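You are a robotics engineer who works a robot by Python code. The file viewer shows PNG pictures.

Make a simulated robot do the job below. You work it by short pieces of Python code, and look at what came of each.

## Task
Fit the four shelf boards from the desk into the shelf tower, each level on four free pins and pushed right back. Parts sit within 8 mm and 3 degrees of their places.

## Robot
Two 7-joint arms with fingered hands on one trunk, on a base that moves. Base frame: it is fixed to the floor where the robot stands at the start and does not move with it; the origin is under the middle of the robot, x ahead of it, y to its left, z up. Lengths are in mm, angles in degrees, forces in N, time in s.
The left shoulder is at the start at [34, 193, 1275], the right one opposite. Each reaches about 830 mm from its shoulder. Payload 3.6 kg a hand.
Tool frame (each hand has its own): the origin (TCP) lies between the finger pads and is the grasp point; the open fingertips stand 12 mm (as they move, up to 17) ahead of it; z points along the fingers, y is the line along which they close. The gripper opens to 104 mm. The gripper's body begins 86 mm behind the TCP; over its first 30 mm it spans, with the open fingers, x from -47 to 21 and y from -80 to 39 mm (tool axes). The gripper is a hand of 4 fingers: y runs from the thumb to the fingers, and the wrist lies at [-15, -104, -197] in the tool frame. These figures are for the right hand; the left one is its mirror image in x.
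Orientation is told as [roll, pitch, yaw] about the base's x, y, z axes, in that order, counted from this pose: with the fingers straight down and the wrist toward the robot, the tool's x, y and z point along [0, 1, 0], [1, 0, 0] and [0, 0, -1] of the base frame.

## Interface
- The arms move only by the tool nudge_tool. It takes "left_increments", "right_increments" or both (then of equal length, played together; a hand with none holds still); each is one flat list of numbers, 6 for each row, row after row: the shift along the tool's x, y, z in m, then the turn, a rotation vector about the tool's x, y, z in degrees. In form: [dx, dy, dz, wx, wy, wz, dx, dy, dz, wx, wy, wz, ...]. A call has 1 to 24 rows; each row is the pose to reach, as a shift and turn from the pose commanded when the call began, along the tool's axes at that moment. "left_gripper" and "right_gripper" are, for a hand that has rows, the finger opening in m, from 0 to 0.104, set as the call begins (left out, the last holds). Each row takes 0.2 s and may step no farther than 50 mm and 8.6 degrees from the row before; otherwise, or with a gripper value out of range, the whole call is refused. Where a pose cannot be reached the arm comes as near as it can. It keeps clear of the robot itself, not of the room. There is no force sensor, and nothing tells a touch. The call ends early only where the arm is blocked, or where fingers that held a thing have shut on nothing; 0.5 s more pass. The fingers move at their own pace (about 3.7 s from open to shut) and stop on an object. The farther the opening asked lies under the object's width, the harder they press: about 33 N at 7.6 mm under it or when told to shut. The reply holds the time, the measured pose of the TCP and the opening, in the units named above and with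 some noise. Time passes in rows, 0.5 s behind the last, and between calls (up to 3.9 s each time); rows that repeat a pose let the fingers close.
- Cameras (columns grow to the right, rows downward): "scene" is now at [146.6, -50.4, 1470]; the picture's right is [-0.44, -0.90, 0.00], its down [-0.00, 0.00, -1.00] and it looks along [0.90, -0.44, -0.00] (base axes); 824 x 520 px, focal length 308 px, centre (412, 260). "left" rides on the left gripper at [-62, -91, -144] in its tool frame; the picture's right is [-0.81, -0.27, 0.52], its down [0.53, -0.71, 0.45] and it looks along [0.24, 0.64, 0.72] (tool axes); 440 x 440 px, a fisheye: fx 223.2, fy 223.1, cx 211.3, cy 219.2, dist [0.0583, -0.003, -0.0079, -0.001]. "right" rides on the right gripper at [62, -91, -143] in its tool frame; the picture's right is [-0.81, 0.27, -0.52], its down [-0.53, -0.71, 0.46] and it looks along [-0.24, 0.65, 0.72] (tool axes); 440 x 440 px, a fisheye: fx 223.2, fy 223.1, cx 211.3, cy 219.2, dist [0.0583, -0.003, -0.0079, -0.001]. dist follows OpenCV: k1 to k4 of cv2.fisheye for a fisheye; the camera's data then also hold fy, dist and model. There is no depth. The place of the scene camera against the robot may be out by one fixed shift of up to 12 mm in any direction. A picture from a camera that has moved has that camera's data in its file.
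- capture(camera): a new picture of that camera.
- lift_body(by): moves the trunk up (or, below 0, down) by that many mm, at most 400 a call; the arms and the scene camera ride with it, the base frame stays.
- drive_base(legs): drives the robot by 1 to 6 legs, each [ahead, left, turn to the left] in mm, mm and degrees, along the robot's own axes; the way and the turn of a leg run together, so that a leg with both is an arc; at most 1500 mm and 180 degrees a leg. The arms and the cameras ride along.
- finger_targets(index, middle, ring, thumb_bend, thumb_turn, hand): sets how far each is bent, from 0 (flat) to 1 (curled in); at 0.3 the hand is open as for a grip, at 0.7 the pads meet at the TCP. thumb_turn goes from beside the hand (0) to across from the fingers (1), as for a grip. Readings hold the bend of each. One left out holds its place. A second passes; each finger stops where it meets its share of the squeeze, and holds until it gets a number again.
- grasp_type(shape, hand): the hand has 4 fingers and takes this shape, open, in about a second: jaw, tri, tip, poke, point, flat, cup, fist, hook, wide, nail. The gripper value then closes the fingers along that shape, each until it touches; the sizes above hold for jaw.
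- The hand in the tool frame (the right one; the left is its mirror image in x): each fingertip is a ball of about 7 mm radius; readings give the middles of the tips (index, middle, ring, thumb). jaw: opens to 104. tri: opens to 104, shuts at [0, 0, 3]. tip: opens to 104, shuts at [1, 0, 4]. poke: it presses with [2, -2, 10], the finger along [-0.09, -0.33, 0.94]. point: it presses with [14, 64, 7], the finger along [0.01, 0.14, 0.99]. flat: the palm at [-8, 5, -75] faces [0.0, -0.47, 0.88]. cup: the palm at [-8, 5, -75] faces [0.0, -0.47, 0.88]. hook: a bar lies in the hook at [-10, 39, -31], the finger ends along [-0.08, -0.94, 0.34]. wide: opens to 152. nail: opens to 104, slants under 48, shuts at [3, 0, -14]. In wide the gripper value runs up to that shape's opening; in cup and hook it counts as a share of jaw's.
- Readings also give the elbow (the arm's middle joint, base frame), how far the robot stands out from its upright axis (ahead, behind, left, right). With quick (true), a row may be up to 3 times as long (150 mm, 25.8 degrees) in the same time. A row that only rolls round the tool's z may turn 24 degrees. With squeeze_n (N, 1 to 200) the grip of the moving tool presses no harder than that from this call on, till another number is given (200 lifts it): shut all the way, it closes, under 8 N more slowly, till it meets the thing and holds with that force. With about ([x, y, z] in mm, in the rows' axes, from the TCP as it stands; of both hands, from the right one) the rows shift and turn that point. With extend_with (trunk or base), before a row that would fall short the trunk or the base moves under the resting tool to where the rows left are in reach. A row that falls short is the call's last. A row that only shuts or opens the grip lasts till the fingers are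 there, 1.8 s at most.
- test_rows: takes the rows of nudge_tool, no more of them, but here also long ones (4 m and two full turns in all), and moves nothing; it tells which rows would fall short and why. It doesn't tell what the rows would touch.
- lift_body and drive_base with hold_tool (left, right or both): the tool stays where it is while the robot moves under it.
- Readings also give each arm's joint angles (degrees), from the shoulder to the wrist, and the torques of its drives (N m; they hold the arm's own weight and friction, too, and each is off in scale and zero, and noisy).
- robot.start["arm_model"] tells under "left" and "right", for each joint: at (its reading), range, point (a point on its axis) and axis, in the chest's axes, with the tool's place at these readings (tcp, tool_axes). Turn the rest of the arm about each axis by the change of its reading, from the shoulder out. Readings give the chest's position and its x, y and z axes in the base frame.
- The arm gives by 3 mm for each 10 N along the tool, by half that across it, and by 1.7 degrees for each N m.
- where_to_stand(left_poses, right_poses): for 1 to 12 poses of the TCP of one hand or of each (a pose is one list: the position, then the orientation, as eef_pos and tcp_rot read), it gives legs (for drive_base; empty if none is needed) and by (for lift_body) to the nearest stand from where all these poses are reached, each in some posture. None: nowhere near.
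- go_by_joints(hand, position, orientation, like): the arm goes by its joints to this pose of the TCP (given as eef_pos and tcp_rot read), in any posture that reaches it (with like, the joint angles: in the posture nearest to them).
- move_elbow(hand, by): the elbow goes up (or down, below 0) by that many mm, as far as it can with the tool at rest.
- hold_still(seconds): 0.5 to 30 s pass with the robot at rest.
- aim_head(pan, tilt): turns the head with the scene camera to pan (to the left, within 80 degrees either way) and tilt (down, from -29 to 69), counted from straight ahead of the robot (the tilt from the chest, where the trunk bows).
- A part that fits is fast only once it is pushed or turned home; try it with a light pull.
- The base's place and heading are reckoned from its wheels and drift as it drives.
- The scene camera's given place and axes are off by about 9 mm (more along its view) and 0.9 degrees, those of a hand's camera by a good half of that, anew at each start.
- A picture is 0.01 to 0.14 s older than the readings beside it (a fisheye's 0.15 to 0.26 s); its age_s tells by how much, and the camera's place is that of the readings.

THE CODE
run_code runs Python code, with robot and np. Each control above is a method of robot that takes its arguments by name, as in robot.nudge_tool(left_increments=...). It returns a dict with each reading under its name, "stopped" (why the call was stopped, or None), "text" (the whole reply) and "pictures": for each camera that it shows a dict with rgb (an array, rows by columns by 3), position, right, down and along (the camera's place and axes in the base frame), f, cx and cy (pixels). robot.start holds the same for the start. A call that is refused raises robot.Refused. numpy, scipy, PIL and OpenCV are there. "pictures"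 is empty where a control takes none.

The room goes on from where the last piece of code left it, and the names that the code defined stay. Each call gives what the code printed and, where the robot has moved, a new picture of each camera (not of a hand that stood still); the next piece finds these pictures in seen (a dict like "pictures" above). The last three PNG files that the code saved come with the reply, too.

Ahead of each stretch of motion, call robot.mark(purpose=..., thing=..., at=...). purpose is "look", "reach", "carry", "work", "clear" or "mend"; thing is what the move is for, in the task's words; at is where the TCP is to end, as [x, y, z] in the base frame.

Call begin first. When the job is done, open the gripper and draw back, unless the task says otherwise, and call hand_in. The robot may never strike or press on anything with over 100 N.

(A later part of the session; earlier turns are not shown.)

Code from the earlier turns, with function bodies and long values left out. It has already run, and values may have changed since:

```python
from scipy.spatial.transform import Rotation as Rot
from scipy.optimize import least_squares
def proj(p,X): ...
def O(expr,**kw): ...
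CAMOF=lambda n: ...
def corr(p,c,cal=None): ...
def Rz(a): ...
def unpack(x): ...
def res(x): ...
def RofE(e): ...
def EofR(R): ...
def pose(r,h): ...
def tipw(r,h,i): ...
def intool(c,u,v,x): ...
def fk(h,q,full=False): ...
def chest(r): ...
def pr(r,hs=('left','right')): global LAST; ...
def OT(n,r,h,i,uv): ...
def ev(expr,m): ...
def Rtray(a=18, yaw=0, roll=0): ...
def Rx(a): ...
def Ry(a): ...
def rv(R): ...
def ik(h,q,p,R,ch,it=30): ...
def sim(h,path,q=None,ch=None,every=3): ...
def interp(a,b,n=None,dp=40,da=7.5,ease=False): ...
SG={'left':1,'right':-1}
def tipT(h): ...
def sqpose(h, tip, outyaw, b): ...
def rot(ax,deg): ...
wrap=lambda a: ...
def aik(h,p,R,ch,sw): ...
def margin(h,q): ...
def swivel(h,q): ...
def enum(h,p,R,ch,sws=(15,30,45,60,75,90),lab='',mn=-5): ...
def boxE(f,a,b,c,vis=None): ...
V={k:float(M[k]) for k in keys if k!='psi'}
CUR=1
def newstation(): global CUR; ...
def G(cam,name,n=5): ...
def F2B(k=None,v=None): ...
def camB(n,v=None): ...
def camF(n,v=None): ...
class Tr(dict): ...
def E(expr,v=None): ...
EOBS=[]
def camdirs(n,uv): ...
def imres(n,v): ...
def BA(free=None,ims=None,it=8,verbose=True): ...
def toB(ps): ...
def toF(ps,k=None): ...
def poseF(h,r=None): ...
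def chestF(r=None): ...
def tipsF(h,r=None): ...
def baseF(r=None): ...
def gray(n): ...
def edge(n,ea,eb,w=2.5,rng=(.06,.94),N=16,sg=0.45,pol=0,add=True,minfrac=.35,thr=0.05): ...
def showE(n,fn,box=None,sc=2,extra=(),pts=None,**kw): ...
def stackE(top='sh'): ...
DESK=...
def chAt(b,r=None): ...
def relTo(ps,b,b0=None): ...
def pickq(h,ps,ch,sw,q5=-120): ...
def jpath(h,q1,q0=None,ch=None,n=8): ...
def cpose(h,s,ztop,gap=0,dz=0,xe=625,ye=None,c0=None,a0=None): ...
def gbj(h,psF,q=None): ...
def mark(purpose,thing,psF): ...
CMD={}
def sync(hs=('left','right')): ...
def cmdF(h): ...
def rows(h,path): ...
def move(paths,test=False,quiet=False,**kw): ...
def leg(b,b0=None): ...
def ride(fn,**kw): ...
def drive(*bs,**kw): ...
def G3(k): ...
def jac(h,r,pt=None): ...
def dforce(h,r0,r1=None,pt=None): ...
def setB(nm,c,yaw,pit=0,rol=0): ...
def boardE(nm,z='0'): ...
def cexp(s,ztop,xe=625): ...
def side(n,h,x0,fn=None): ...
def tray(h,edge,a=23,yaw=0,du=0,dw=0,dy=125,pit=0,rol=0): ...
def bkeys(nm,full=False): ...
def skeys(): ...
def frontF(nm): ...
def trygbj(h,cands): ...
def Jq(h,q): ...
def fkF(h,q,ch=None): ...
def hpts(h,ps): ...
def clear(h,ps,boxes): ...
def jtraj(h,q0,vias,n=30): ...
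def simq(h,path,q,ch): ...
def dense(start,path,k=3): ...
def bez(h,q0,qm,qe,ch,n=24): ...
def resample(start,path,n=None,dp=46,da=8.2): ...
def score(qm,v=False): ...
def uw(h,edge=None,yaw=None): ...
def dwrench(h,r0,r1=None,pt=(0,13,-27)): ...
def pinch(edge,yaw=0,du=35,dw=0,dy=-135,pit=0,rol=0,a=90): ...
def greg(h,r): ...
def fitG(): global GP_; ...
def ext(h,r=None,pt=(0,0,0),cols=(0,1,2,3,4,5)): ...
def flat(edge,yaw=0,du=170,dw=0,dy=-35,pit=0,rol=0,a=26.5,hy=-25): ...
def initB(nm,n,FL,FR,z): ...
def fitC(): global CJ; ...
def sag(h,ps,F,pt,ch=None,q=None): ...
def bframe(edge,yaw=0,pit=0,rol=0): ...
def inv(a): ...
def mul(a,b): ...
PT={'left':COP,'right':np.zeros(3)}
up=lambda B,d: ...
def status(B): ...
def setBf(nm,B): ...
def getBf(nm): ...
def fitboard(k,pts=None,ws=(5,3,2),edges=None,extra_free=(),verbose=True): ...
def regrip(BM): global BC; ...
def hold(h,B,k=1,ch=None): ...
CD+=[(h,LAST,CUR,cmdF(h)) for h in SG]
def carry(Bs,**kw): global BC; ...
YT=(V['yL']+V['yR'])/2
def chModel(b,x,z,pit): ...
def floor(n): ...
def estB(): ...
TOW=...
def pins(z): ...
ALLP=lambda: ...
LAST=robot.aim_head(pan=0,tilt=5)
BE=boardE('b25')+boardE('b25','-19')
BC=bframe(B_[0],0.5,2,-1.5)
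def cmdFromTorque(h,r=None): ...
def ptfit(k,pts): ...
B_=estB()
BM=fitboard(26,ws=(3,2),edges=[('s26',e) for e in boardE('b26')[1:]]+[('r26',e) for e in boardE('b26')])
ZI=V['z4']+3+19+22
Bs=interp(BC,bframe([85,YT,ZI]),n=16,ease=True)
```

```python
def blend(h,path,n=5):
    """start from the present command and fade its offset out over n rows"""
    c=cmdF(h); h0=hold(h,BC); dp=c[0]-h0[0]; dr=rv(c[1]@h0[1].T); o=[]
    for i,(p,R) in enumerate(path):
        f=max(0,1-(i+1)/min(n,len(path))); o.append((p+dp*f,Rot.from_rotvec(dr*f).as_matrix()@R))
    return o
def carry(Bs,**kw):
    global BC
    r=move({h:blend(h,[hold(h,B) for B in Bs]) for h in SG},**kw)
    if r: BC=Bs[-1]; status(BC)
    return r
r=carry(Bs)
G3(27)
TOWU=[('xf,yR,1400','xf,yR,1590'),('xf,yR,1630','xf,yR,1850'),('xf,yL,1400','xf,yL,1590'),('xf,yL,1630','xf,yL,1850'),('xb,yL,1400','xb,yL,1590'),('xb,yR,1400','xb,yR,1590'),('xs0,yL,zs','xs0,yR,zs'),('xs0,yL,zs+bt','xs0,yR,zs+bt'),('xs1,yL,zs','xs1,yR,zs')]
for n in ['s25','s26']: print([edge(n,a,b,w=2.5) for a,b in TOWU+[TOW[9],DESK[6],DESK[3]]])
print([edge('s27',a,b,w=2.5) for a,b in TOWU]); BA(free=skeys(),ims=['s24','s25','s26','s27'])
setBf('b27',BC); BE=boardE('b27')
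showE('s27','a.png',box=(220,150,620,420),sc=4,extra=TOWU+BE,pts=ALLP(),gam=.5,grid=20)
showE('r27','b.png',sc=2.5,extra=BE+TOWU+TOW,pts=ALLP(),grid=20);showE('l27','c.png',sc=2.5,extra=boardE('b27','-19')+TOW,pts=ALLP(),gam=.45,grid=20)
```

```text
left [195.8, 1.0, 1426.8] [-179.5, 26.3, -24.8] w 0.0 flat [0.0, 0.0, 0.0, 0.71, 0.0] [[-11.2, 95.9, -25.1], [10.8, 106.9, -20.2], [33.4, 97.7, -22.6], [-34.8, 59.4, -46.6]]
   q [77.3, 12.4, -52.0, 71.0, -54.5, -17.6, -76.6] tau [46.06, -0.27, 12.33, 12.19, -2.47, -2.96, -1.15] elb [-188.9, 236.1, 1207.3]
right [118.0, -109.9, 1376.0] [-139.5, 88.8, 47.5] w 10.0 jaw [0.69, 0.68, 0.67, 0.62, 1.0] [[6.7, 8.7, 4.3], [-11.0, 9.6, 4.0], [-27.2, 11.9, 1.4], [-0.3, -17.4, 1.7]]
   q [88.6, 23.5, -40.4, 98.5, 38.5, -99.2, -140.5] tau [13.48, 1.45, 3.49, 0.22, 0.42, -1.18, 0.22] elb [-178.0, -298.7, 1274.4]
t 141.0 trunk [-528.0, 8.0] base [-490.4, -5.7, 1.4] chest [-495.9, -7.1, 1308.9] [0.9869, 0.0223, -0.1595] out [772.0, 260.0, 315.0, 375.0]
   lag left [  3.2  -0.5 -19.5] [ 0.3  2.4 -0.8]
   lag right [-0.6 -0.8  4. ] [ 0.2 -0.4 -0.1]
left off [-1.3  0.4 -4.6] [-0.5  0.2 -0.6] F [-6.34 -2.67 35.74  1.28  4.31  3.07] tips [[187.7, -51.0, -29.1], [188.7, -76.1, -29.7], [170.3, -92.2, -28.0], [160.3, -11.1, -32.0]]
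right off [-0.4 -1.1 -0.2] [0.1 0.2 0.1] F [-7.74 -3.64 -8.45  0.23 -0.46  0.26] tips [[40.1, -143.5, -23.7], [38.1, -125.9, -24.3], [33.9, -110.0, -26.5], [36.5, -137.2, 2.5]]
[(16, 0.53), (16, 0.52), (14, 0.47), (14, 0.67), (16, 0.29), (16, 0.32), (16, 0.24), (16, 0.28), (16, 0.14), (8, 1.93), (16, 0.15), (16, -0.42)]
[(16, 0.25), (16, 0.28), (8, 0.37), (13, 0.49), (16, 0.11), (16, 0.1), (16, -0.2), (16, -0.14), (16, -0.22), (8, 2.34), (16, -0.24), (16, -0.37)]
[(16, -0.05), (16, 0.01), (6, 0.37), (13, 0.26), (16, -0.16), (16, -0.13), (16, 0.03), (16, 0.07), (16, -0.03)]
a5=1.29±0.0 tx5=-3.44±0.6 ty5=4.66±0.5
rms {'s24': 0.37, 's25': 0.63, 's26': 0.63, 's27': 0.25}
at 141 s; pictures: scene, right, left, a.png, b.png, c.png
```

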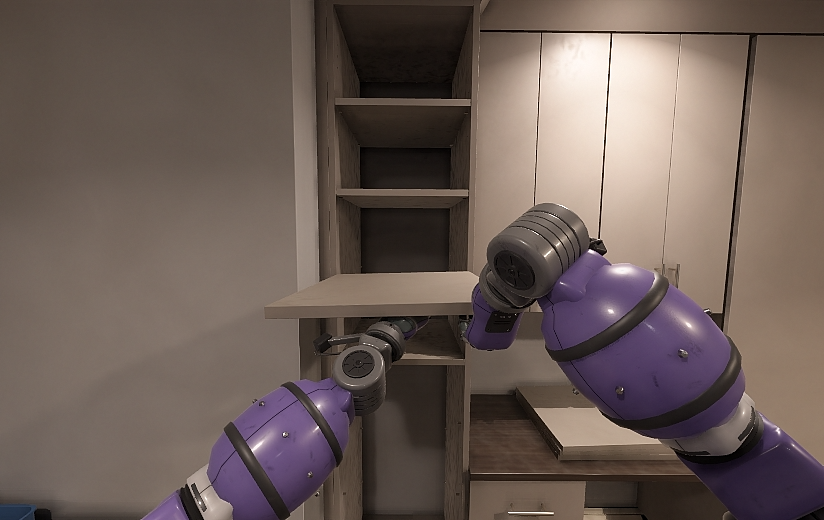

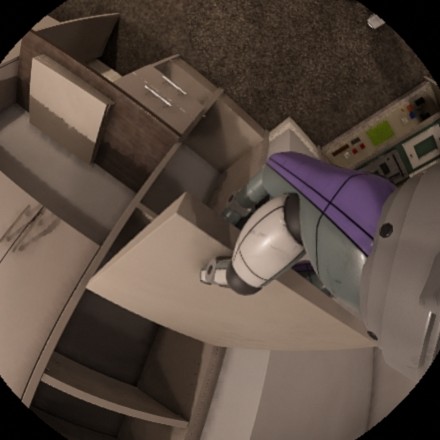

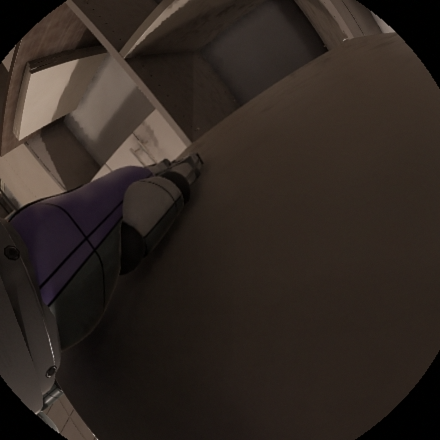

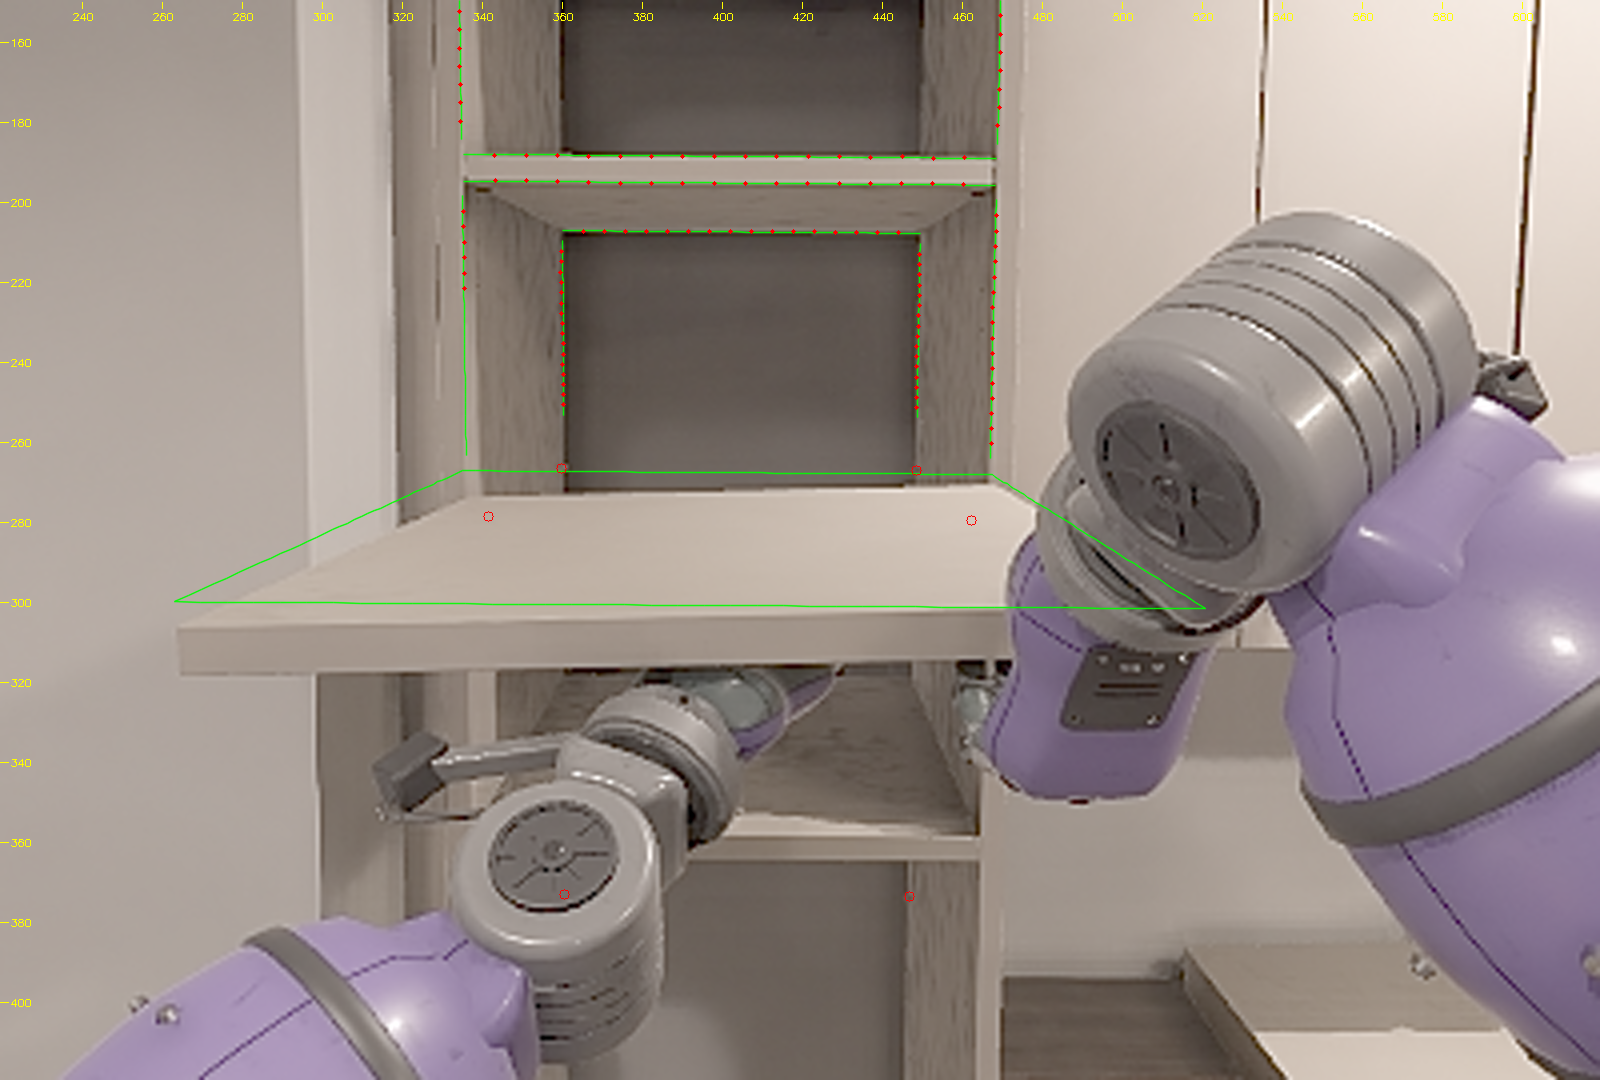

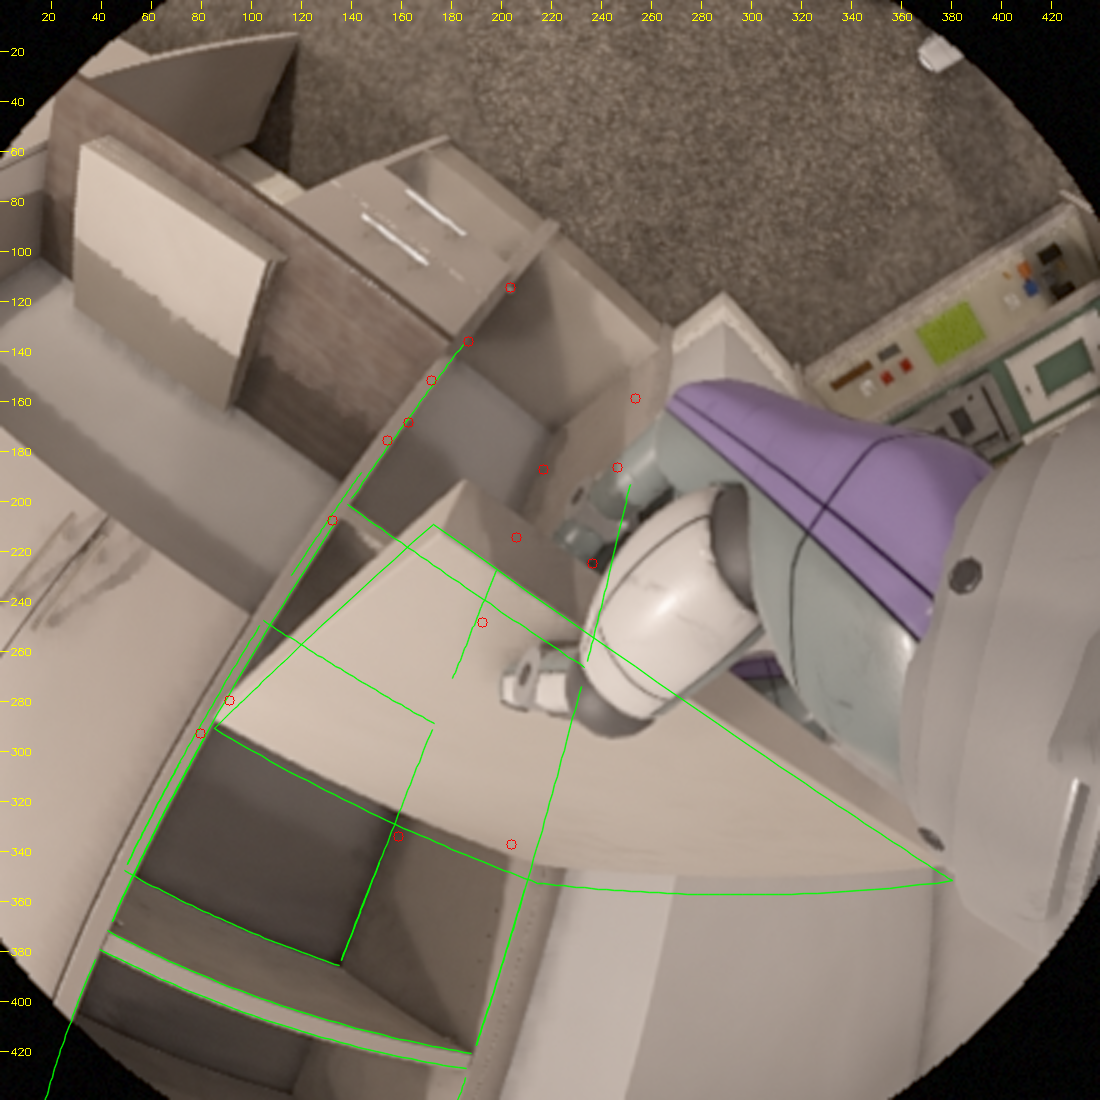

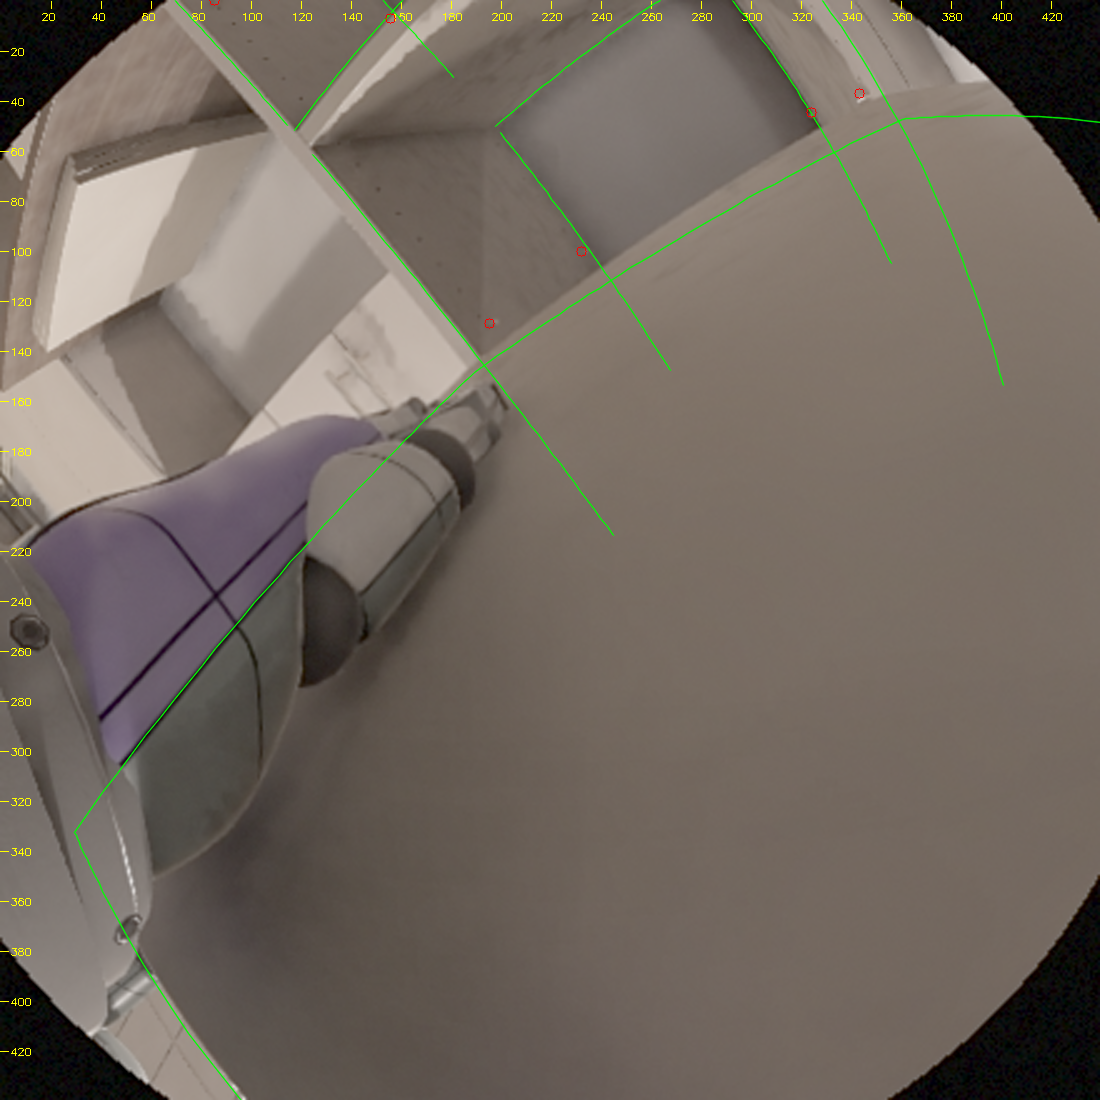

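```python
EOBS[:]=[o for o in EOBS if "'b25'" not in o[1] and not(o[0] in('s25','s26') and o[1]=='xb,yR,zf')]
ptfit(27,{('r','FR'):(173.5,211),('r','RR'):(85.5,287.5),('s','FL'):(263.5,306.5),('s','RL'):(336,273.5),('s','RR'):(468,270.5)})
def bedges(k,scene=(0,1,3),right=(0,1,2,3),left=(3,)):
    T_=boardE(f'b{k}');Bt=boardE(f'b{k}','-19'); return [(f's{k}',T_[i]) for i in scene]+[(f'r{k}',T_[i]) for i in right]+[(f'l{k}',Bt[i]) for i in left]
print([edge('r27',a,b,w=2.5) for a,b in TOWU])
BM=fitboard(27,ws=(3,2),edges=bedges(27,left=(1,3)))
SD=BA(verbose=False); print({k:f"{V[k]:.1f}±{SD[k]:.1f}" for k in ['yL','yR','sd','sw','xf','xb','xs0','xs1','xp1','xp2','z1','z2','z3','z4','z5','zs','zd','sh','xw']+skeys()})
BM=fitboard(27,ws=(2,),edges=bedges(27,left=(1,3))); YT=(V['yL']+V['yR'])/2; print(YT)
CD+=[(h,LAST,CUR,cmdF(h)) for h in SG]
```

```text
[(16, -0.33), None, (8, -0.74), None, (16, -0.81), None, (16, -0.46), (16, -0.59), (16, -0.38)]
[(21, 0.14), (24, -0.42), (24, 0.01), (18, 0.06), (24, 0.19), (14, 0.17), (24, 0.22), (7, 0.03), (22, -0.15)]
b27 front [  86.    22.  1386.5] ypr ['-1.04±0.15', '1.21±0.08', '-1.97±0.10'] corners {'FL': [89.3, 213.8, 1379.9], 'FR': [82.6, -169.8, 1393.1], 'RL': [524.3, 205.9, 1370.7], 'RR': [517.6, -177.7, 1383.9]}
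{'yL': '214.1±0.8', 'yR': '-174.2±0.6', 'sd': '383.7±0.5', 'sw': '435.1±0.5', 'xf': '543.9±0.9', 'xb': '985.2±1.7', 'xs0': '546.6±1.7', 'xs1': '984.7±2.6', 'xp1': '588.0±0.8', 'xp2': '934.6±1.4', 'z1': '370.8±2.1', 'z2': '625.1±1.5', 'z3': '877.1±1.0', 'z4': '1347.5±0.5', 'z5': '1597.2±0.9', 'zs': '1600.8±0.7', 'zd': '761.4±0.5', 'sh': '76.5±0.3', 'xw': '980.6±0.9', 'a5': '1.4±0.1', 'tx5': '-6.3±1.3', 'ty5': '3.7±0.8'}
[(21, 0.09), (24, -0.36), (24, -0.01), (18, 0.05), (24, 0.18), (14, 0.18), (24, 0.13), (6, -0.04), (23, 0.02)]
b27 front [  88.8   23.  1386.7] ypr ['-1.12±0.15', '1.22±0.08', '-1.99±0.10'] corners {'FL': [92.4, 214.7, 1380.0], 'FR': [85.2, -168.7, 1393.3], 'RL': [527.4, 206.2, 1370.8], 'RR': [520.2, -177.2, 1384.1]}
19.943914342502353
at 141 s; pictures: none, as the robot has not moved
```

```python
fitC(); regrip(BM); ZI=V['z4']+3.5+19+18
r=carry(interp(BC,bframe([V['xf']-V['sw']-7,YT,ZI]),n=4,ease=True))
def look(k,stat,edges,ws=(4,2.5,2),B=None):
    global BM
    G3(k)
    for n,L in stat.items(): print(n,[edge(f'{n}{k}',a,b,w=3) for a,b in L])
    BA(free=skeys(),ims=[f'{n}{k}' for n in stat])
    setBf(f'b{k}',B or BC); BM=fitboard(k,ws=ws,edges=edges); return BM
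look(28,{'s':TOWU,'r':TOWU},bedges(28,left=(1,3)))
showE('s28','a.png',box=(310,230,500,310),sc=8,gam=.6,grid=10)
```

```text
deg/Nm [0.042 0.029 0.062 0.049 0.271 0.176 0.177] rms 1.7315133986173068
resid {'left': ([1.9, -1.5, 0.4], [-0.0, -0.5, 0.5]), 'right': ([0.7, 0.3, 0.8], [-0.1, -0.3, 0.1])}
left [210.2, -0.9, 1429.5] [-177.2, 26.1, -22.9] w 95.9 flat [0.0, 0.0, 0.01, 0.71, 0.0] [[-10.9, 95.9, -25.5], [11.1, 105.8, -19.8], [31.5, 97.6, -24.4], [-34.5, 57.8, -47.3]]
   q [78.5, 9.7, -50.7, 64.6, -65.5, -14.7, -68.8] tau [46.43, -0.06, 11.35, 13.3, -2.12, -4.08, -1.32] elb [-186.8, 223.6, 1218.5]
right [133.3, -111.4, 1376.5] [-139.5, 86.7, 48.5] w 10.0 jaw [0.69, 0.68, 0.67, 0.62, 1.0] [[6.7, 8.7, 4.3], [-11.0, 9.6, 4.0], [-27.2, 11.9, 1.4], [-0.3, -17.4, 1.7]]
   q [87.5, 23.7, -40.0, 96.0, 38.0, -94.5, -142.0] tau [13.27, 1.72, 3.85, 0.33, 0.35, -1.18, 0.26] elb [-183.1, -301.1, 1267.9]
t 142.3 trunk [-528.0, 8.0] base [-490.4, -5.7, 1.4] chest [-497.0, -7.3, 1309.2] [0.9874, 0.0223, -0.1566] out [787.0, 260.0, 302.0, 376.0]
   lag left [  4.9  -0.4 -19.5] [ 0.2  2.6 -1. ]
   lag right [-1.3 -0.7  7.5] [-0.2 -0.6 -0.2]
left off [1.7 0.1 0. ] [-0.2  0.2 -0.2] F [-13.38  -0.94  35.85   1.36   5.09   3.82] tips [[187.9, -49.9, -23.1], [188.7, -74.7, -23.3], [171.5, -89.0, -24.7], [158.6, -9.6, -24.8]]
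right off [-0.7  0.1  3.3] [-0.4 -0.2 -0.1] F [-8.44 -4.8  -8.89  0.36 -0.62  0.44] tips [[40.2, -144.3, -20.2], [37.9, -126.7, -20.5], [33.5, -110.8, -22.3], [35.8, -138.7, 6.0]]
s [(16, -0.07), (16, -0.05), (11, 2.88), (12, -0.12), (16, -0.02), (16, -0.09), (16, 0.08), (16, 0.07), (16, -0.0)]
r [(16, -0.01), None, (8, -0.4), None, (16, -0.34), (13, 2.27), (16, -0.37), (16, -0.52), (16, -0.28)]
a5=1.36±0.1 tx5=-8.10±1.2 ty5=4.23±1.1
rms {'s28': 1.1, 'r28': 0.8}
[(22, 0.16), (24, -0.43), (24, 0.14), (18, 0.0), (24, -0.15), (20, 0.26), (24, -0.28), (7, 0.32), (24, -0.03)]
b28 front [ 101.2   13.5 1389.8] ypr ['0.43±0.15', '-0.20±0.08', '-0.10±0.10'] corners {'FL': [99.7, 205.4, 1389.5], 'FR': [102.6, -178.3, 1390.2], 'RL': [534.8, 208.6, 1391.0], 'RR': [537.7, -175.1, 1391.7]}
at 142 s; pictures: scene, right, left, a.png
```

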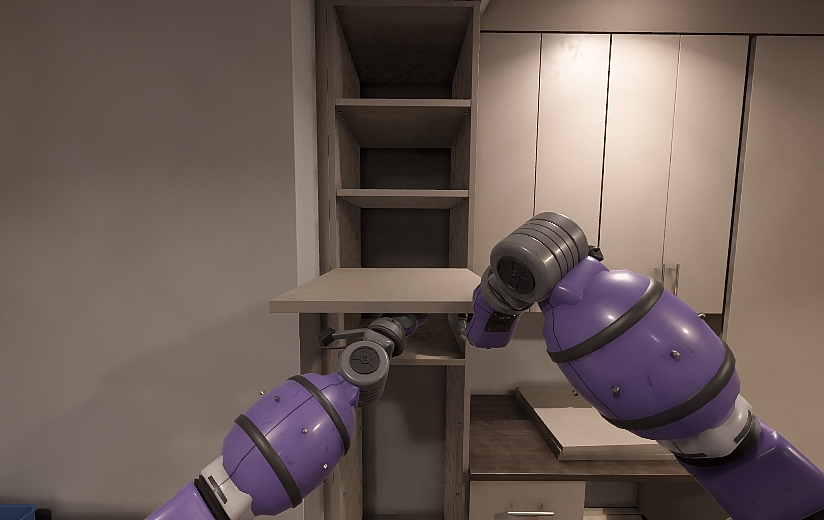

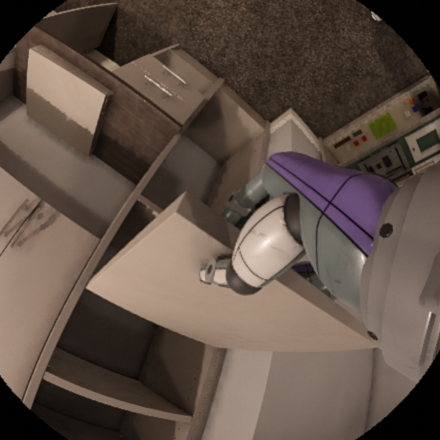

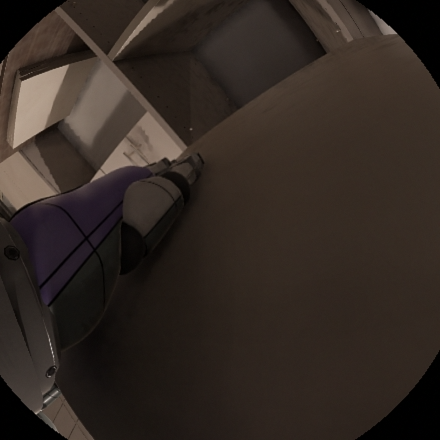

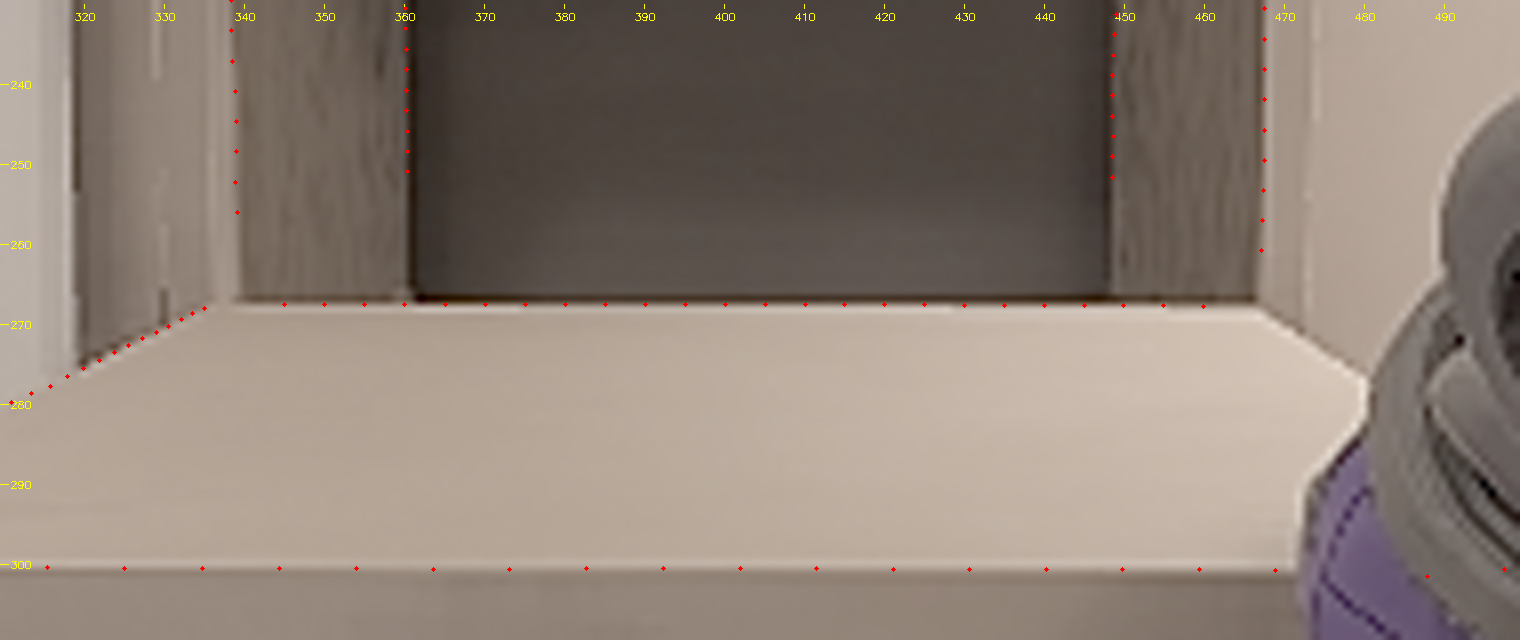

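```python
def prune(th=1.3):
    keep=[]
    for o in EOBS:
        cf=camF(o[0]); Rc=np.array([cf['right'],cf['down'],cf['along']]); nn=Rc@np.cross(E(o[1])-cf['position'],E(o[2])-cf['position'])
        if np.abs(o[5]@nn/np.linalg.norm(nn)*cf['f']).mean()<th: keep.append(o)
    n=len(EOBS)-len(keep); EOBS[:]=keep; return n
print(prune()); BA(free=skeys(),ims=['s26','s27','r27','s28','r28']); BM=fitboard(28,ws=(2,),edges=bedges(28,left=(1,3)))
regrip(BM); F0=LAST; x0=V['xf']-V['sw']
r=carry([bframe([x0+d,y,ZI],yw) for d,y,yw in [(-7.5,(YT+BM[0][1])/2,V['b28yaw']/2),(-7,YT,0),(-5,YT,0),(-1,YT,0),(4,YT,0),(9,YT,0),(14,YT,0)]])
for h in SG: print(dforce(h,F0,pt=PT[h]))
def look(k,stat,edges,ws=(4,2.5,2),B=None,w=3):
    global BM
    G3(k)
    for ww in (w,1.5):
        for n,L in stat.items():
            EOBS[:]=[o for o in EOBS if o[0]!=f'{n}{k}']; o=[edge(f'{n}{k}',a,b,w=ww) for a,b in L]
        BA(free=skeys(),ims=[f'{n}{k}' for n in stat],verbose=ww==1.5)
    setBf(f'b{k}',B or BC); BM=fitboard(k,ws=ws,edges=edges); return BM
look(29,{'s':TOWU,'r':TOWU},bedges(29,left=(1,3)))
```

```text
5
a5=1.43±0.0 tx5=-7.10±0.4 ty5=3.87±0.4
rms {'s26': 0.22, 's27': 0.24, 'r27': 0.27, 's28': 0.25, 'r28': 0.27}
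[(22, 0.24), (24, -0.44), (24, 0.16), (18, 0.13), (24, -0.19), (20, 0.33), (24, -0.29), (7, 0.27), (24, -0.06)]
b28 front [ 100.1   13.7 1389.8] ypr ['0.30±0.15', '-0.19±0.08', '-0.11±0.10'] corners {'FL': [99.1, 205.6, 1389.5], 'FR': [101.1, -178.1, 1390.2], 'RL': [534.2, 207.9, 1390.9], 'RR': [536.3, -175.8, 1391.6]}
resid {'left': ([0.1, -1.8, 0.2], [0.2, -0.6, 0.6]), 'right': ([1.4, 0.2, -2.5], [0.4, -0.1, 0.2])}
left [232.4, 7.0, 1430.8] [-177.0, 26.4, -23.2] w 0.4 flat [0.0, 0.0, 0.0, 0.7, 0.0] [[-13.1, 96.0, -25.1], [9.2, 105.6, -20.5], [32.5, 98.6, -24.1], [-35.4, 58.6, -46.9]]
   q [81.3, 7.6, -50.3, 55.5, -87.2, -11.6, -46.3] tau [48.85, -1.73, 10.63, 14.47, -1.59, -6.23, -1.1] elb [-180.3, 211.8, 1233.4]
right [155.7, -108.2, 1372.6] [-137.5, 86.5, 50.2] w 10.1 jaw [0.69, 0.68, 0.68, 0.6, 1.0] [[6.5, 9.0, 3.5], [-9.5, 9.9, 3.0], [-27.2, 11.9, 1.4], [0.8, -19.4, 1.9]]
   q [88.4, 22.0, -41.0, 90.4, 37.1, -91.0, -143.6] tau [12.93, -1.96, 2.37, 1.64, 1.53, -0.4, 0.16] elb [-180.7, -293.2, 1275.5]
t 144.2 trunk [-528.0, 8.0] base [-490.4, -5.7, 1.4] chest [-498.4, -7.6, 1309.6] [0.9875, 0.0224, -0.1561] out [810.0, 260.0, 290.0, 368.0]
   lag left [  5.1   1.  -17.5] [ 0.7  2.8 -1.2]
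   lag right [-0.8 -4.   6. ] [-0.1 -0.8 -0.2]
left off [-0.3  1.8  3.6] [ 0.2  0.  -0.1] F [-3.96 -4.61 34.82  0.1   2.14  3.  ] tips [[191.0, -41.0, -21.7], [190.8, -65.7, -22.9], [173.6, -83.2, -24.1], [162.0, -2.0, -23.5]]
right off [ 0.5 -3.4 -1.7] [ 0.1 -0.2  0. ] F [ -7.74   1.75 -10.36   0.46  -0.74   0.36] tips [[41.7, -141.7, -24.5], [39.5, -125.8, -24.7], [36.0, -108.3, -26.1], [38.3, -137.5, 4.0]]
[-10.5   5.8   2.3]
[ 0.6  6.3 -0.8]
a5=1.42±0.1 tx5=-6.77±1.1 ty5=4.34±1.1
rms {'s29': 0.23, 'r29': 0.1}
[(21, 0.34), (19, -0.45), (24, 0.0), (19, 0.01), (17, -0.11), (21, 0.2), (24, 0.04), None, (24, 0.09)]
b29 front [ 118.1   15.  1389. ] ypr ['2.59±0.15', '-0.33±0.08', '0.83±0.11'] corners {'FL': [109.4, 206.7, 1391.8], 'FR': [126.8, -176.6, 1386.3], 'RL': [544.1, 226.3, 1394.3], 'RR': [561.5, -156.9, 1388.8]}
at 144 s; pictures: scene, right, left
```

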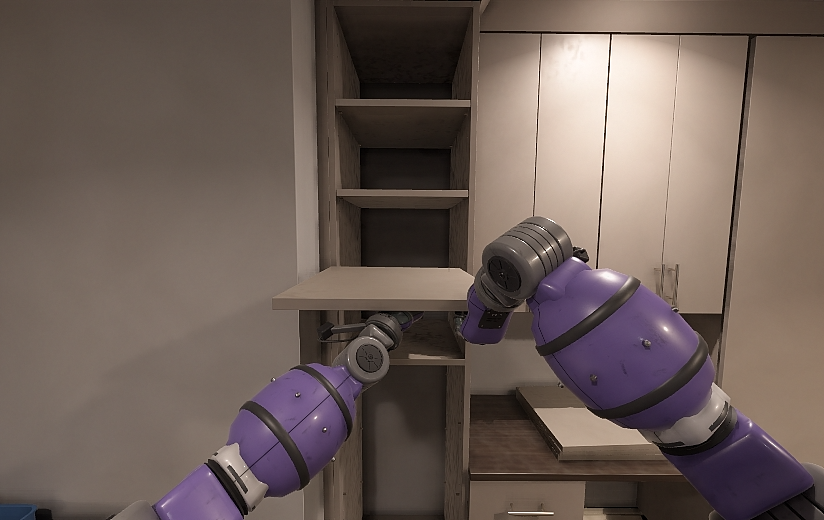

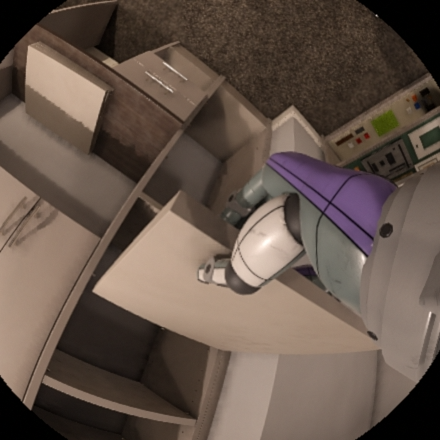

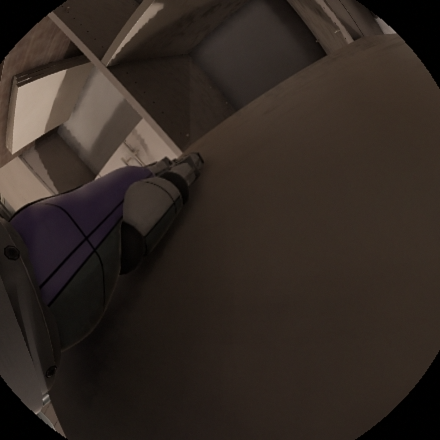

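```python
r=carry([bframe([x0+d,YT+y,ZI]) for d,y in [(11,-1),(8,-3),(7,-6),(7,-8),(9,-8),(13,-7)]])
look(30,{'s':TOWU,'r':TOWU},bedges(30,left=(1,3)),B=bframe(BC[0],1.2),ws=(5,3,2))
```

```text
left [230.7, -0.0, 1432.8] [-176.9, 26.1, -22.7] w 0.4 flat [0.0, 0.0, 0.0, 0.71, 0.0] [[-12.0, 96.2, -24.6], [9.8, 106.2, -20.1], [32.5, 98.6, -24.1], [-34.0, 58.0, -47.5]]
   q [81.2, 6.3, -49.4, 55.1, -86.6, -12.1, -48.5] tau [48.63, -3.82, 9.27, 14.68, -1.56, -5.45, -0.88] elb [-183.6, 204.8, 1229.1]
right [153.8, -112.4, 1373.6] [-137.9, 86.3, 49.9] w 10.1 jaw [0.69, 0.68, 0.68, 0.6, 1.0] [[6.5, 9.0, 3.5], [-9.5, 9.9, 3.0], [-27.2, 11.9, 1.4], [0.8, -19.4, 1.9]]
   q [87.7, 22.3, -39.7, 91.2, 36.8, -91.6, -144.4] tau [13.43, -2.63, 2.46, 1.08, 1.29, -0.05, 0.06] elb [-177.9, -291.7, 1268.9]
t 145.9 trunk [-528.0, 8.0] base [-490.5, -5.7, 1.4] chest [-498.3, -8.2, 1308.5] [0.9871, 0.0222, -0.1587] out [809.0, 260.0, 283.0, 370.0]
   lag left [  3.8   0.7 -15.4] [ 0.7  2.5 -0.7]
   lag right [-2.1 -1.6  7. ] [ 0.  -1.  -0.1]
left off [-1.5  1.5  5.6] [ 0.1 -0.3  0.4] F [ 5.43 -9.3  34.35 -0.14  1.33  2.38] tips [[190.2, -42.0, -19.0], [190.7, -66.4, -20.4], [173.2, -83.1, -21.7], [159.6, -2.9, -21.6]]
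right off [-0.8 -1.  -0.7] [ 0.3 -0.4  0.1] F [-2.45  3.63 -7.59  0.24 -0.12  0.11] tips [[40.4, -139.2, -23.5], [38.2, -123.4, -23.7], [34.7, -105.9, -25.0], [37.0, -135.1, 5.0]]
a5=1.31±0.1 tx5=-8.05±1.1 ty5=4.97±1.0
rms {'s30': 0.28, 'r30': 0.51}
[(23, 0.25), (24, -0.48), (24, -0.1), (16, 0.01), (23, -0.11), (20, 0.21), (24, -0.04), None, (23, 0.26)]
b30 front [ 118.1    8.2 1388.5] ypr ['2.30±0.15', '-1.01±0.08', '1.34±0.11'] corners {'FL': [110.4, 199.8, 1393.0], 'FR': [125.9, -183.4, 1384.0], 'RL': [545.1, 217.3, 1400.7], 'RR': [560.6, -166.0, 1391.7]}
at 146 s; pictures: scene, right, left
```

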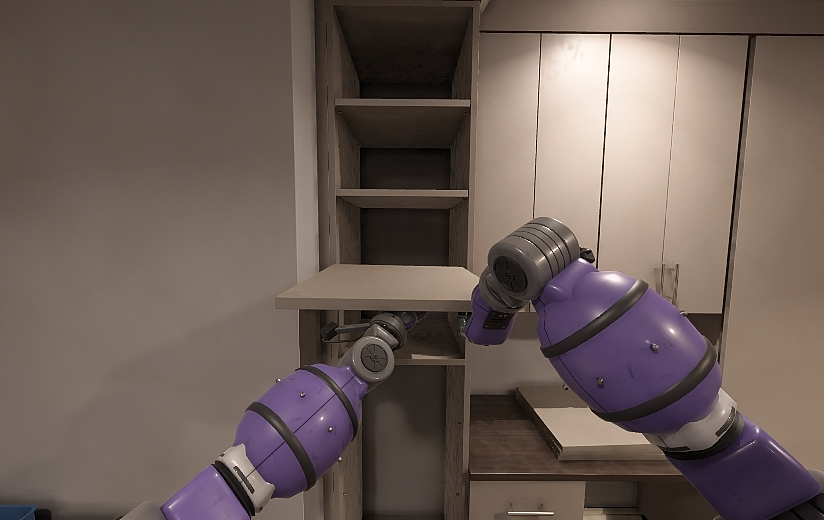

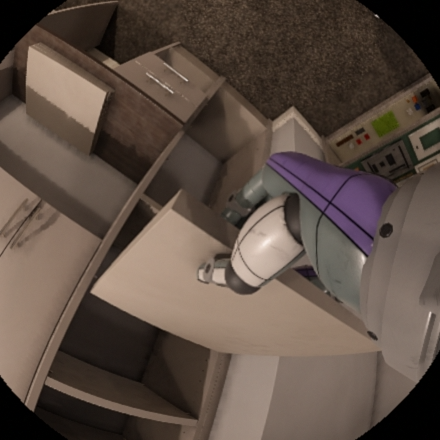

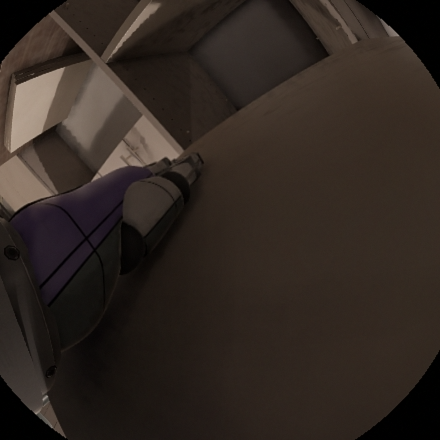

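```python
regrip(BM)
def byRear(xr,yr,yaw=0,z=None,pit=0,rol=0):
    B=bframe([0,0,0],yaw,pit,rol); return np.array([xr,yr,ZI if z is None else z])-B[1]@[V['sw'],0,0],B[1]
xf=V['xf']
r=carry([byRear(xf+d,YT+y,yw,z=ZI+dz,pit=-dz/8,rol=dz/6) for d,y,yw,dz in [(5,3,2,6),(3,-1,1.7,4),(2.5,-4,1.5,2),(5,-4,1.4,0),(10,-4,1.3,0),(16,-3,1.0,0)]])
look(31,{'s':TOWU,'r':TOWU},bedges(31,left=(1,3)),ws=(5,3,2))
```

```text
resid {'left': ([1.7, -3.3, -5.1], [0.1, -0.4, 0.2]), 'right': ([2.1, 1.2, -1.8], [0.1, 0.2, 0.1])}
left [238.5, -1.7, 1429.3] [-178.7, 25.7, -24.7] w 95.8 flat [0.0, 0.0, 0.0, 0.71, 0.0] [[-12.0, 96.2, -24.6], [12.2, 107.2, -20.1], [32.0, 98.0, -25.3], [-34.5, 59.2, -46.7]]
   q [83.6, 6.3, -53.8, 51.6, -93.2, -14.4, -35.7] tau [47.89, -4.31, 9.13, 16.02, -1.62, -6.91, -1.05] elb [-179.6, 202.9, 1237.1]
right [156.5, -111.9, 1373.6] [-146.5, 88.0, 39.8] w 10.1 jaw [0.69, 0.68, 0.68, 0.62, 1.0] [[6.5, 9.0, 3.5], [-9.5, 9.9, 3.0], [-27.2, 11.9, 1.4], [0.0, -19.0, 1.8]]
   q [89.3, 21.3, -41.0, 89.4, 36.1, -93.0, -144.2] tau [12.35, -0.59, 2.76, 0.33, 0.79, -0.15, 0.11] elb [-175.3, -289.8, 1279.1]
t 147.6 trunk [-528.0, 8.0] base [-490.4, -5.7, 1.4] chest [-497.0, -7.9, 1309.7] [0.987, 0.0222, -0.1595] out [815.0, 260.0, 282.0, 365.0]
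   lag left [  4.7  -0.6 -17.4] [ 0.5  2.  -0.5]
   lag right [-2.9 -1.   5.1] [-0.1 -1.  -0.3]
left off [ 0.7 -1.3 -1.4] [-0.3 -0.6  0.1] F [-17.52  -5.07  31.15  -0.36   1.71   3.68] tips [[194.6, -47.2, -22.3], [193.9, -74.1, -23.5], [175.4, -86.8, -24.6], [167.0, -7.3, -25.7]]
right off [-0.8  0.5 -1.9] [-0.1 -0.  -0.2] F [ -3.02  -0.68 -11.07   0.48  -1.09   0.55] tips [[38.9, -136.6, -23.4], [37.3, -120.7, -24.0], [34.5, -103.1, -25.7], [35.9, -130.9, 4.7]]
a5=1.49±0.1 tx5=-7.27±1.1 ty5=2.75±1.1
rms {'s31': 0.23, 'r31': 0.15}
[(21, 0.28), (23, -0.83), (24, -0.45), (16, -0.04), (23, 0.26), (19, 0.22), (24, 0.55), None, (24, -0.0)]
b31 front [ 124.1   11.9 1387.1] ypr ['0.40±0.15', '-0.53±0.08', '-0.17±0.11'] corners {'FL': [122.8, 203.8, 1386.6], 'FR': [125.4, -179.9, 1387.7], 'RL': [557.9, 206.8, 1390.6], 'RR': [560.5, -176.9, 1391.7]}
at 148 s; pictures: scene, right, left
```

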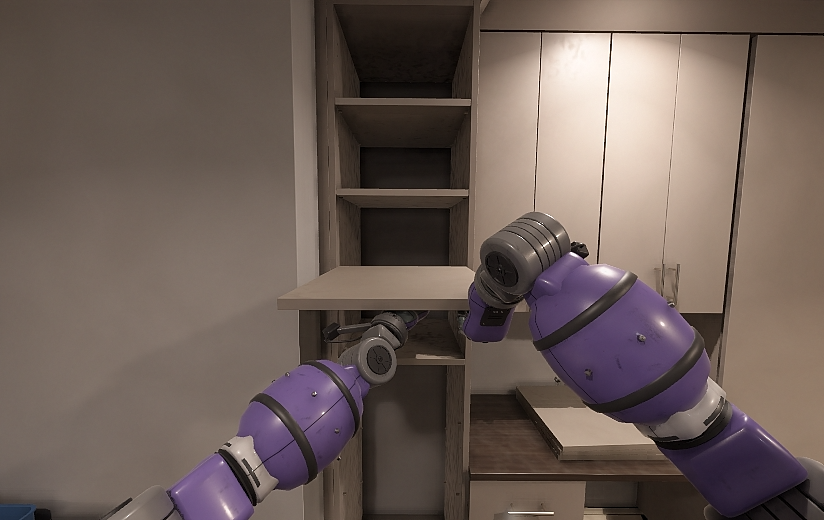

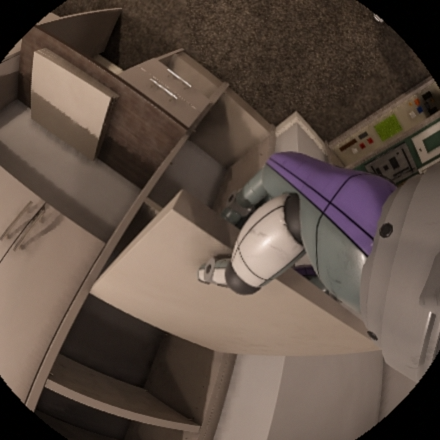

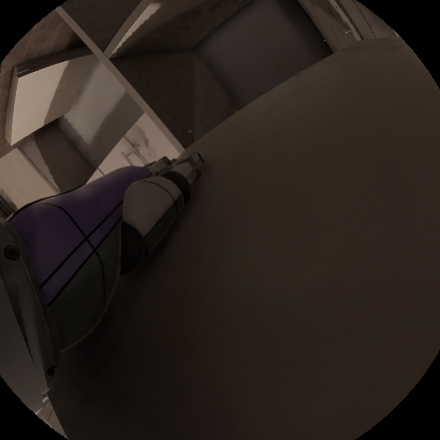

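```python
regrip(BM); YC=YT-1.5
r=carry(interp(BC,bframe([162,YC,ZI]),n=5,ease=True))
pre={h:poseF(h) for h in SG}; preC=dict(CMD)
b=baseF(); print(b)
r=robot.drive_base(legs=[leg(np.array([b[0]+190,b[1],0]))],hold_tool='both'); pr(r); newstation()
print(r['text'][:300])
status(BC)
look(32,{'s':TOWU,'r':TOWU},bedges(32,left=(1,3)),ws=(5,3,2),w=4)
```

```text
resid {'left': ([1.1, -1.9, -3.8], [0.4, 0.3, 0.1]), 'right': ([3.0, 0.7, 0.0], [0.2, 0.3, 0.3])}
left [277.6, 4.7, 1427.5] [-178.6, 26.8, -25.5] w 0.0 flat [0.0, 0.0, 0.0, 0.71, 0.0] [[-12.0, 96.3, -23.7], [10.7, 105.8, -19.2], [32.7, 97.1, -23.7], [-36.1, 58.3, -46.8]]
   q [97.5, -5.9, -81.0, 13.2, -117.7, -27.1, 19.1] tau [51.37, -4.53, 3.93, 6.51, 0.09, -8.68, -0.83] elb [-177.9, 133.0, 1303.4]
right [193.4, -104.5, 1375.5] [-117.5, 88.4, 68.5] w 10.1 jaw [0.69, 0.68, 0.68, 0.62, 1.0] [[6.5, 9.0, 3.5], [-9.5, 9.9, 3.0], [-27.2, 11.9, 1.4], [0.0, -19.0, 1.8]]
   q [92.6, 17.1, -42.3, 76.8, 35.4, -87.5, -147.7] tau [14.25, -1.25, 2.92, 1.49, 1.08, -0.44, 0.08] elb [-170.5, -266.0, 1294.7]
t 149.1 trunk [-528.0, 8.0] base [-490.4, -5.7, 1.4] chest [-497.5, -7.4, 1309.9] [0.9872, 0.0223, -0.1582] out [853.0, 260.0, 260.0, 343.0]
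   lag left [  5.9   1.7 -17.5] [ 0.8  2.4 -0.2]
   lag right [-2.7 -0.7  7.1] [-0.1 -0.6 -0.1]
left off [ 1.1 -0.2 -1.5] [ 0.4  0.4 -0.4] F [ 27.64 -11.48  35.19  -0.18  -1.95  -1.03] tips [[195.7, -46.9, -24.8], [194.5, -71.9, -25.5], [175.6, -86.9, -26.1], [167.7, -5.0, -27.7]]
right off [0.2 0.1 1.8] [0.1 0.4 0.1] F [-6.61  0.05 -9.36  0.41 -0.77  0.51] tips [[39.9, -136.9, -21.6], [38.2, -120.9, -22.1], [35.2, -103.4, -23.7], [37.4, -131.2, 6.5]]
[-483.181    4.158   -0.095]
left [277.9, 4.2, 1427.6] [-178.6, 26.4, -25.9] w 0.0 flat [0.0, 0.0, 0.0, 0.71, 0.0] [[-11.1, 96.2, -24.9], [11.1, 106.0, -20.5], [32.7, 97.1, -23.7], [-34.7, 58.2, -46.6]]
   q [79.5, 7.5, -47.8, 57.8, -87.5, -10.0, -46.4] tau [47.15, -4.85, 9.42, 17.07, -1.36, -5.5, -0.89] elb [-135.1, 214.0, 1221.7]
right [193.3, -106.3, 1375.3] [-115.4, 88.5, 70.4] w 10.1 jaw [0.69, 0.68, 0.67, 0.62, 1.0] [[5.3, 9.5, 3.4], [-10.9, 9.6, 2.9], [-27.2, 11.9, 1.4], [0.0, -19.0, 1.8]]
   q [89.5, 21.3, -41.4, 91.9, 36.8, -95.7, -141.7] tau [12.85, -0.15, 3.01, 0.02, 0.69, -0.49, 0.16] elb [-128.0, -284.8, 1278.4]
t 152.2 trunk [-528.0, 8.0] base [-441.4, -2.2, 1.4] chest [-446.8, -5.9, 1307.4] [0.9872, 0.0217, -0.1581] out [803.0, 260.0, 290.0, 364.0]
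t: 152.2
left_eef_pos: [277.9, 4.2, 1427.6]
left_tcp_rot: [-178.6, 26.4, -25.9]
left_width: 0.0
left_shape: flat
left_bend: [0.0, 0.0, 0.0, 0.71, 0.0]
left_fingertips: [[-11.1, 96.2, -24.9], [11.1, 106.0, -20.5], [32.7, 97.1, -23.7], [-34.7, 58.2, -46.6]]
left_joint angles: [79.5, 7.5, -47.8, 57.8, 
left off [ 1.4 -0.7 -1.4] [ 0.2  0.1 -0.8] F [-13.98  -6.7   33.84   0.13   2.93   3.82] tips [[195.3, -48.6, -25.2], [194.3, -73.3, -26.1], [175.9, -87.9, -25.5], [167.8, -7.2, -27.2]]
right off [ 0.1 -1.7  1.6] [ 0.   0.5 -0.1] F [-3.13 -0.98 -9.34  0.34 -0.53  0.34] tips [[39.5, -137.5, -22.3], [37.8, -121.4, -22.0], [35.1, -105.2, -23.9], [37.3, -133.0, 6.3]]
a6=1.41±0.1 tx6=-6.52±1.0 ty6=3.14±1.0
rms {'s32': 0.25, 'r32': 0.16}
[(20, 0.2), (24, -0.6), (24, -0.14), (16, -0.06), (24, -0.0), (18, 0.29), (19, 0.09), None, (24, -0.17)]
b32 front [ 163.2   18.5 1386.9] ypr ['-0.52±0.15', '0.32±0.08', '-0.33±0.11'] corners {'FL': [165.0, 210.4, 1385.7], 'FR': [161.5, -173.3, 1388.0], 'RL': [600.1, 206.4, 1383.3], 'RR': [596.6, -177.3, 1385.5]}
at 152 s; pictures: scene, right, left
```

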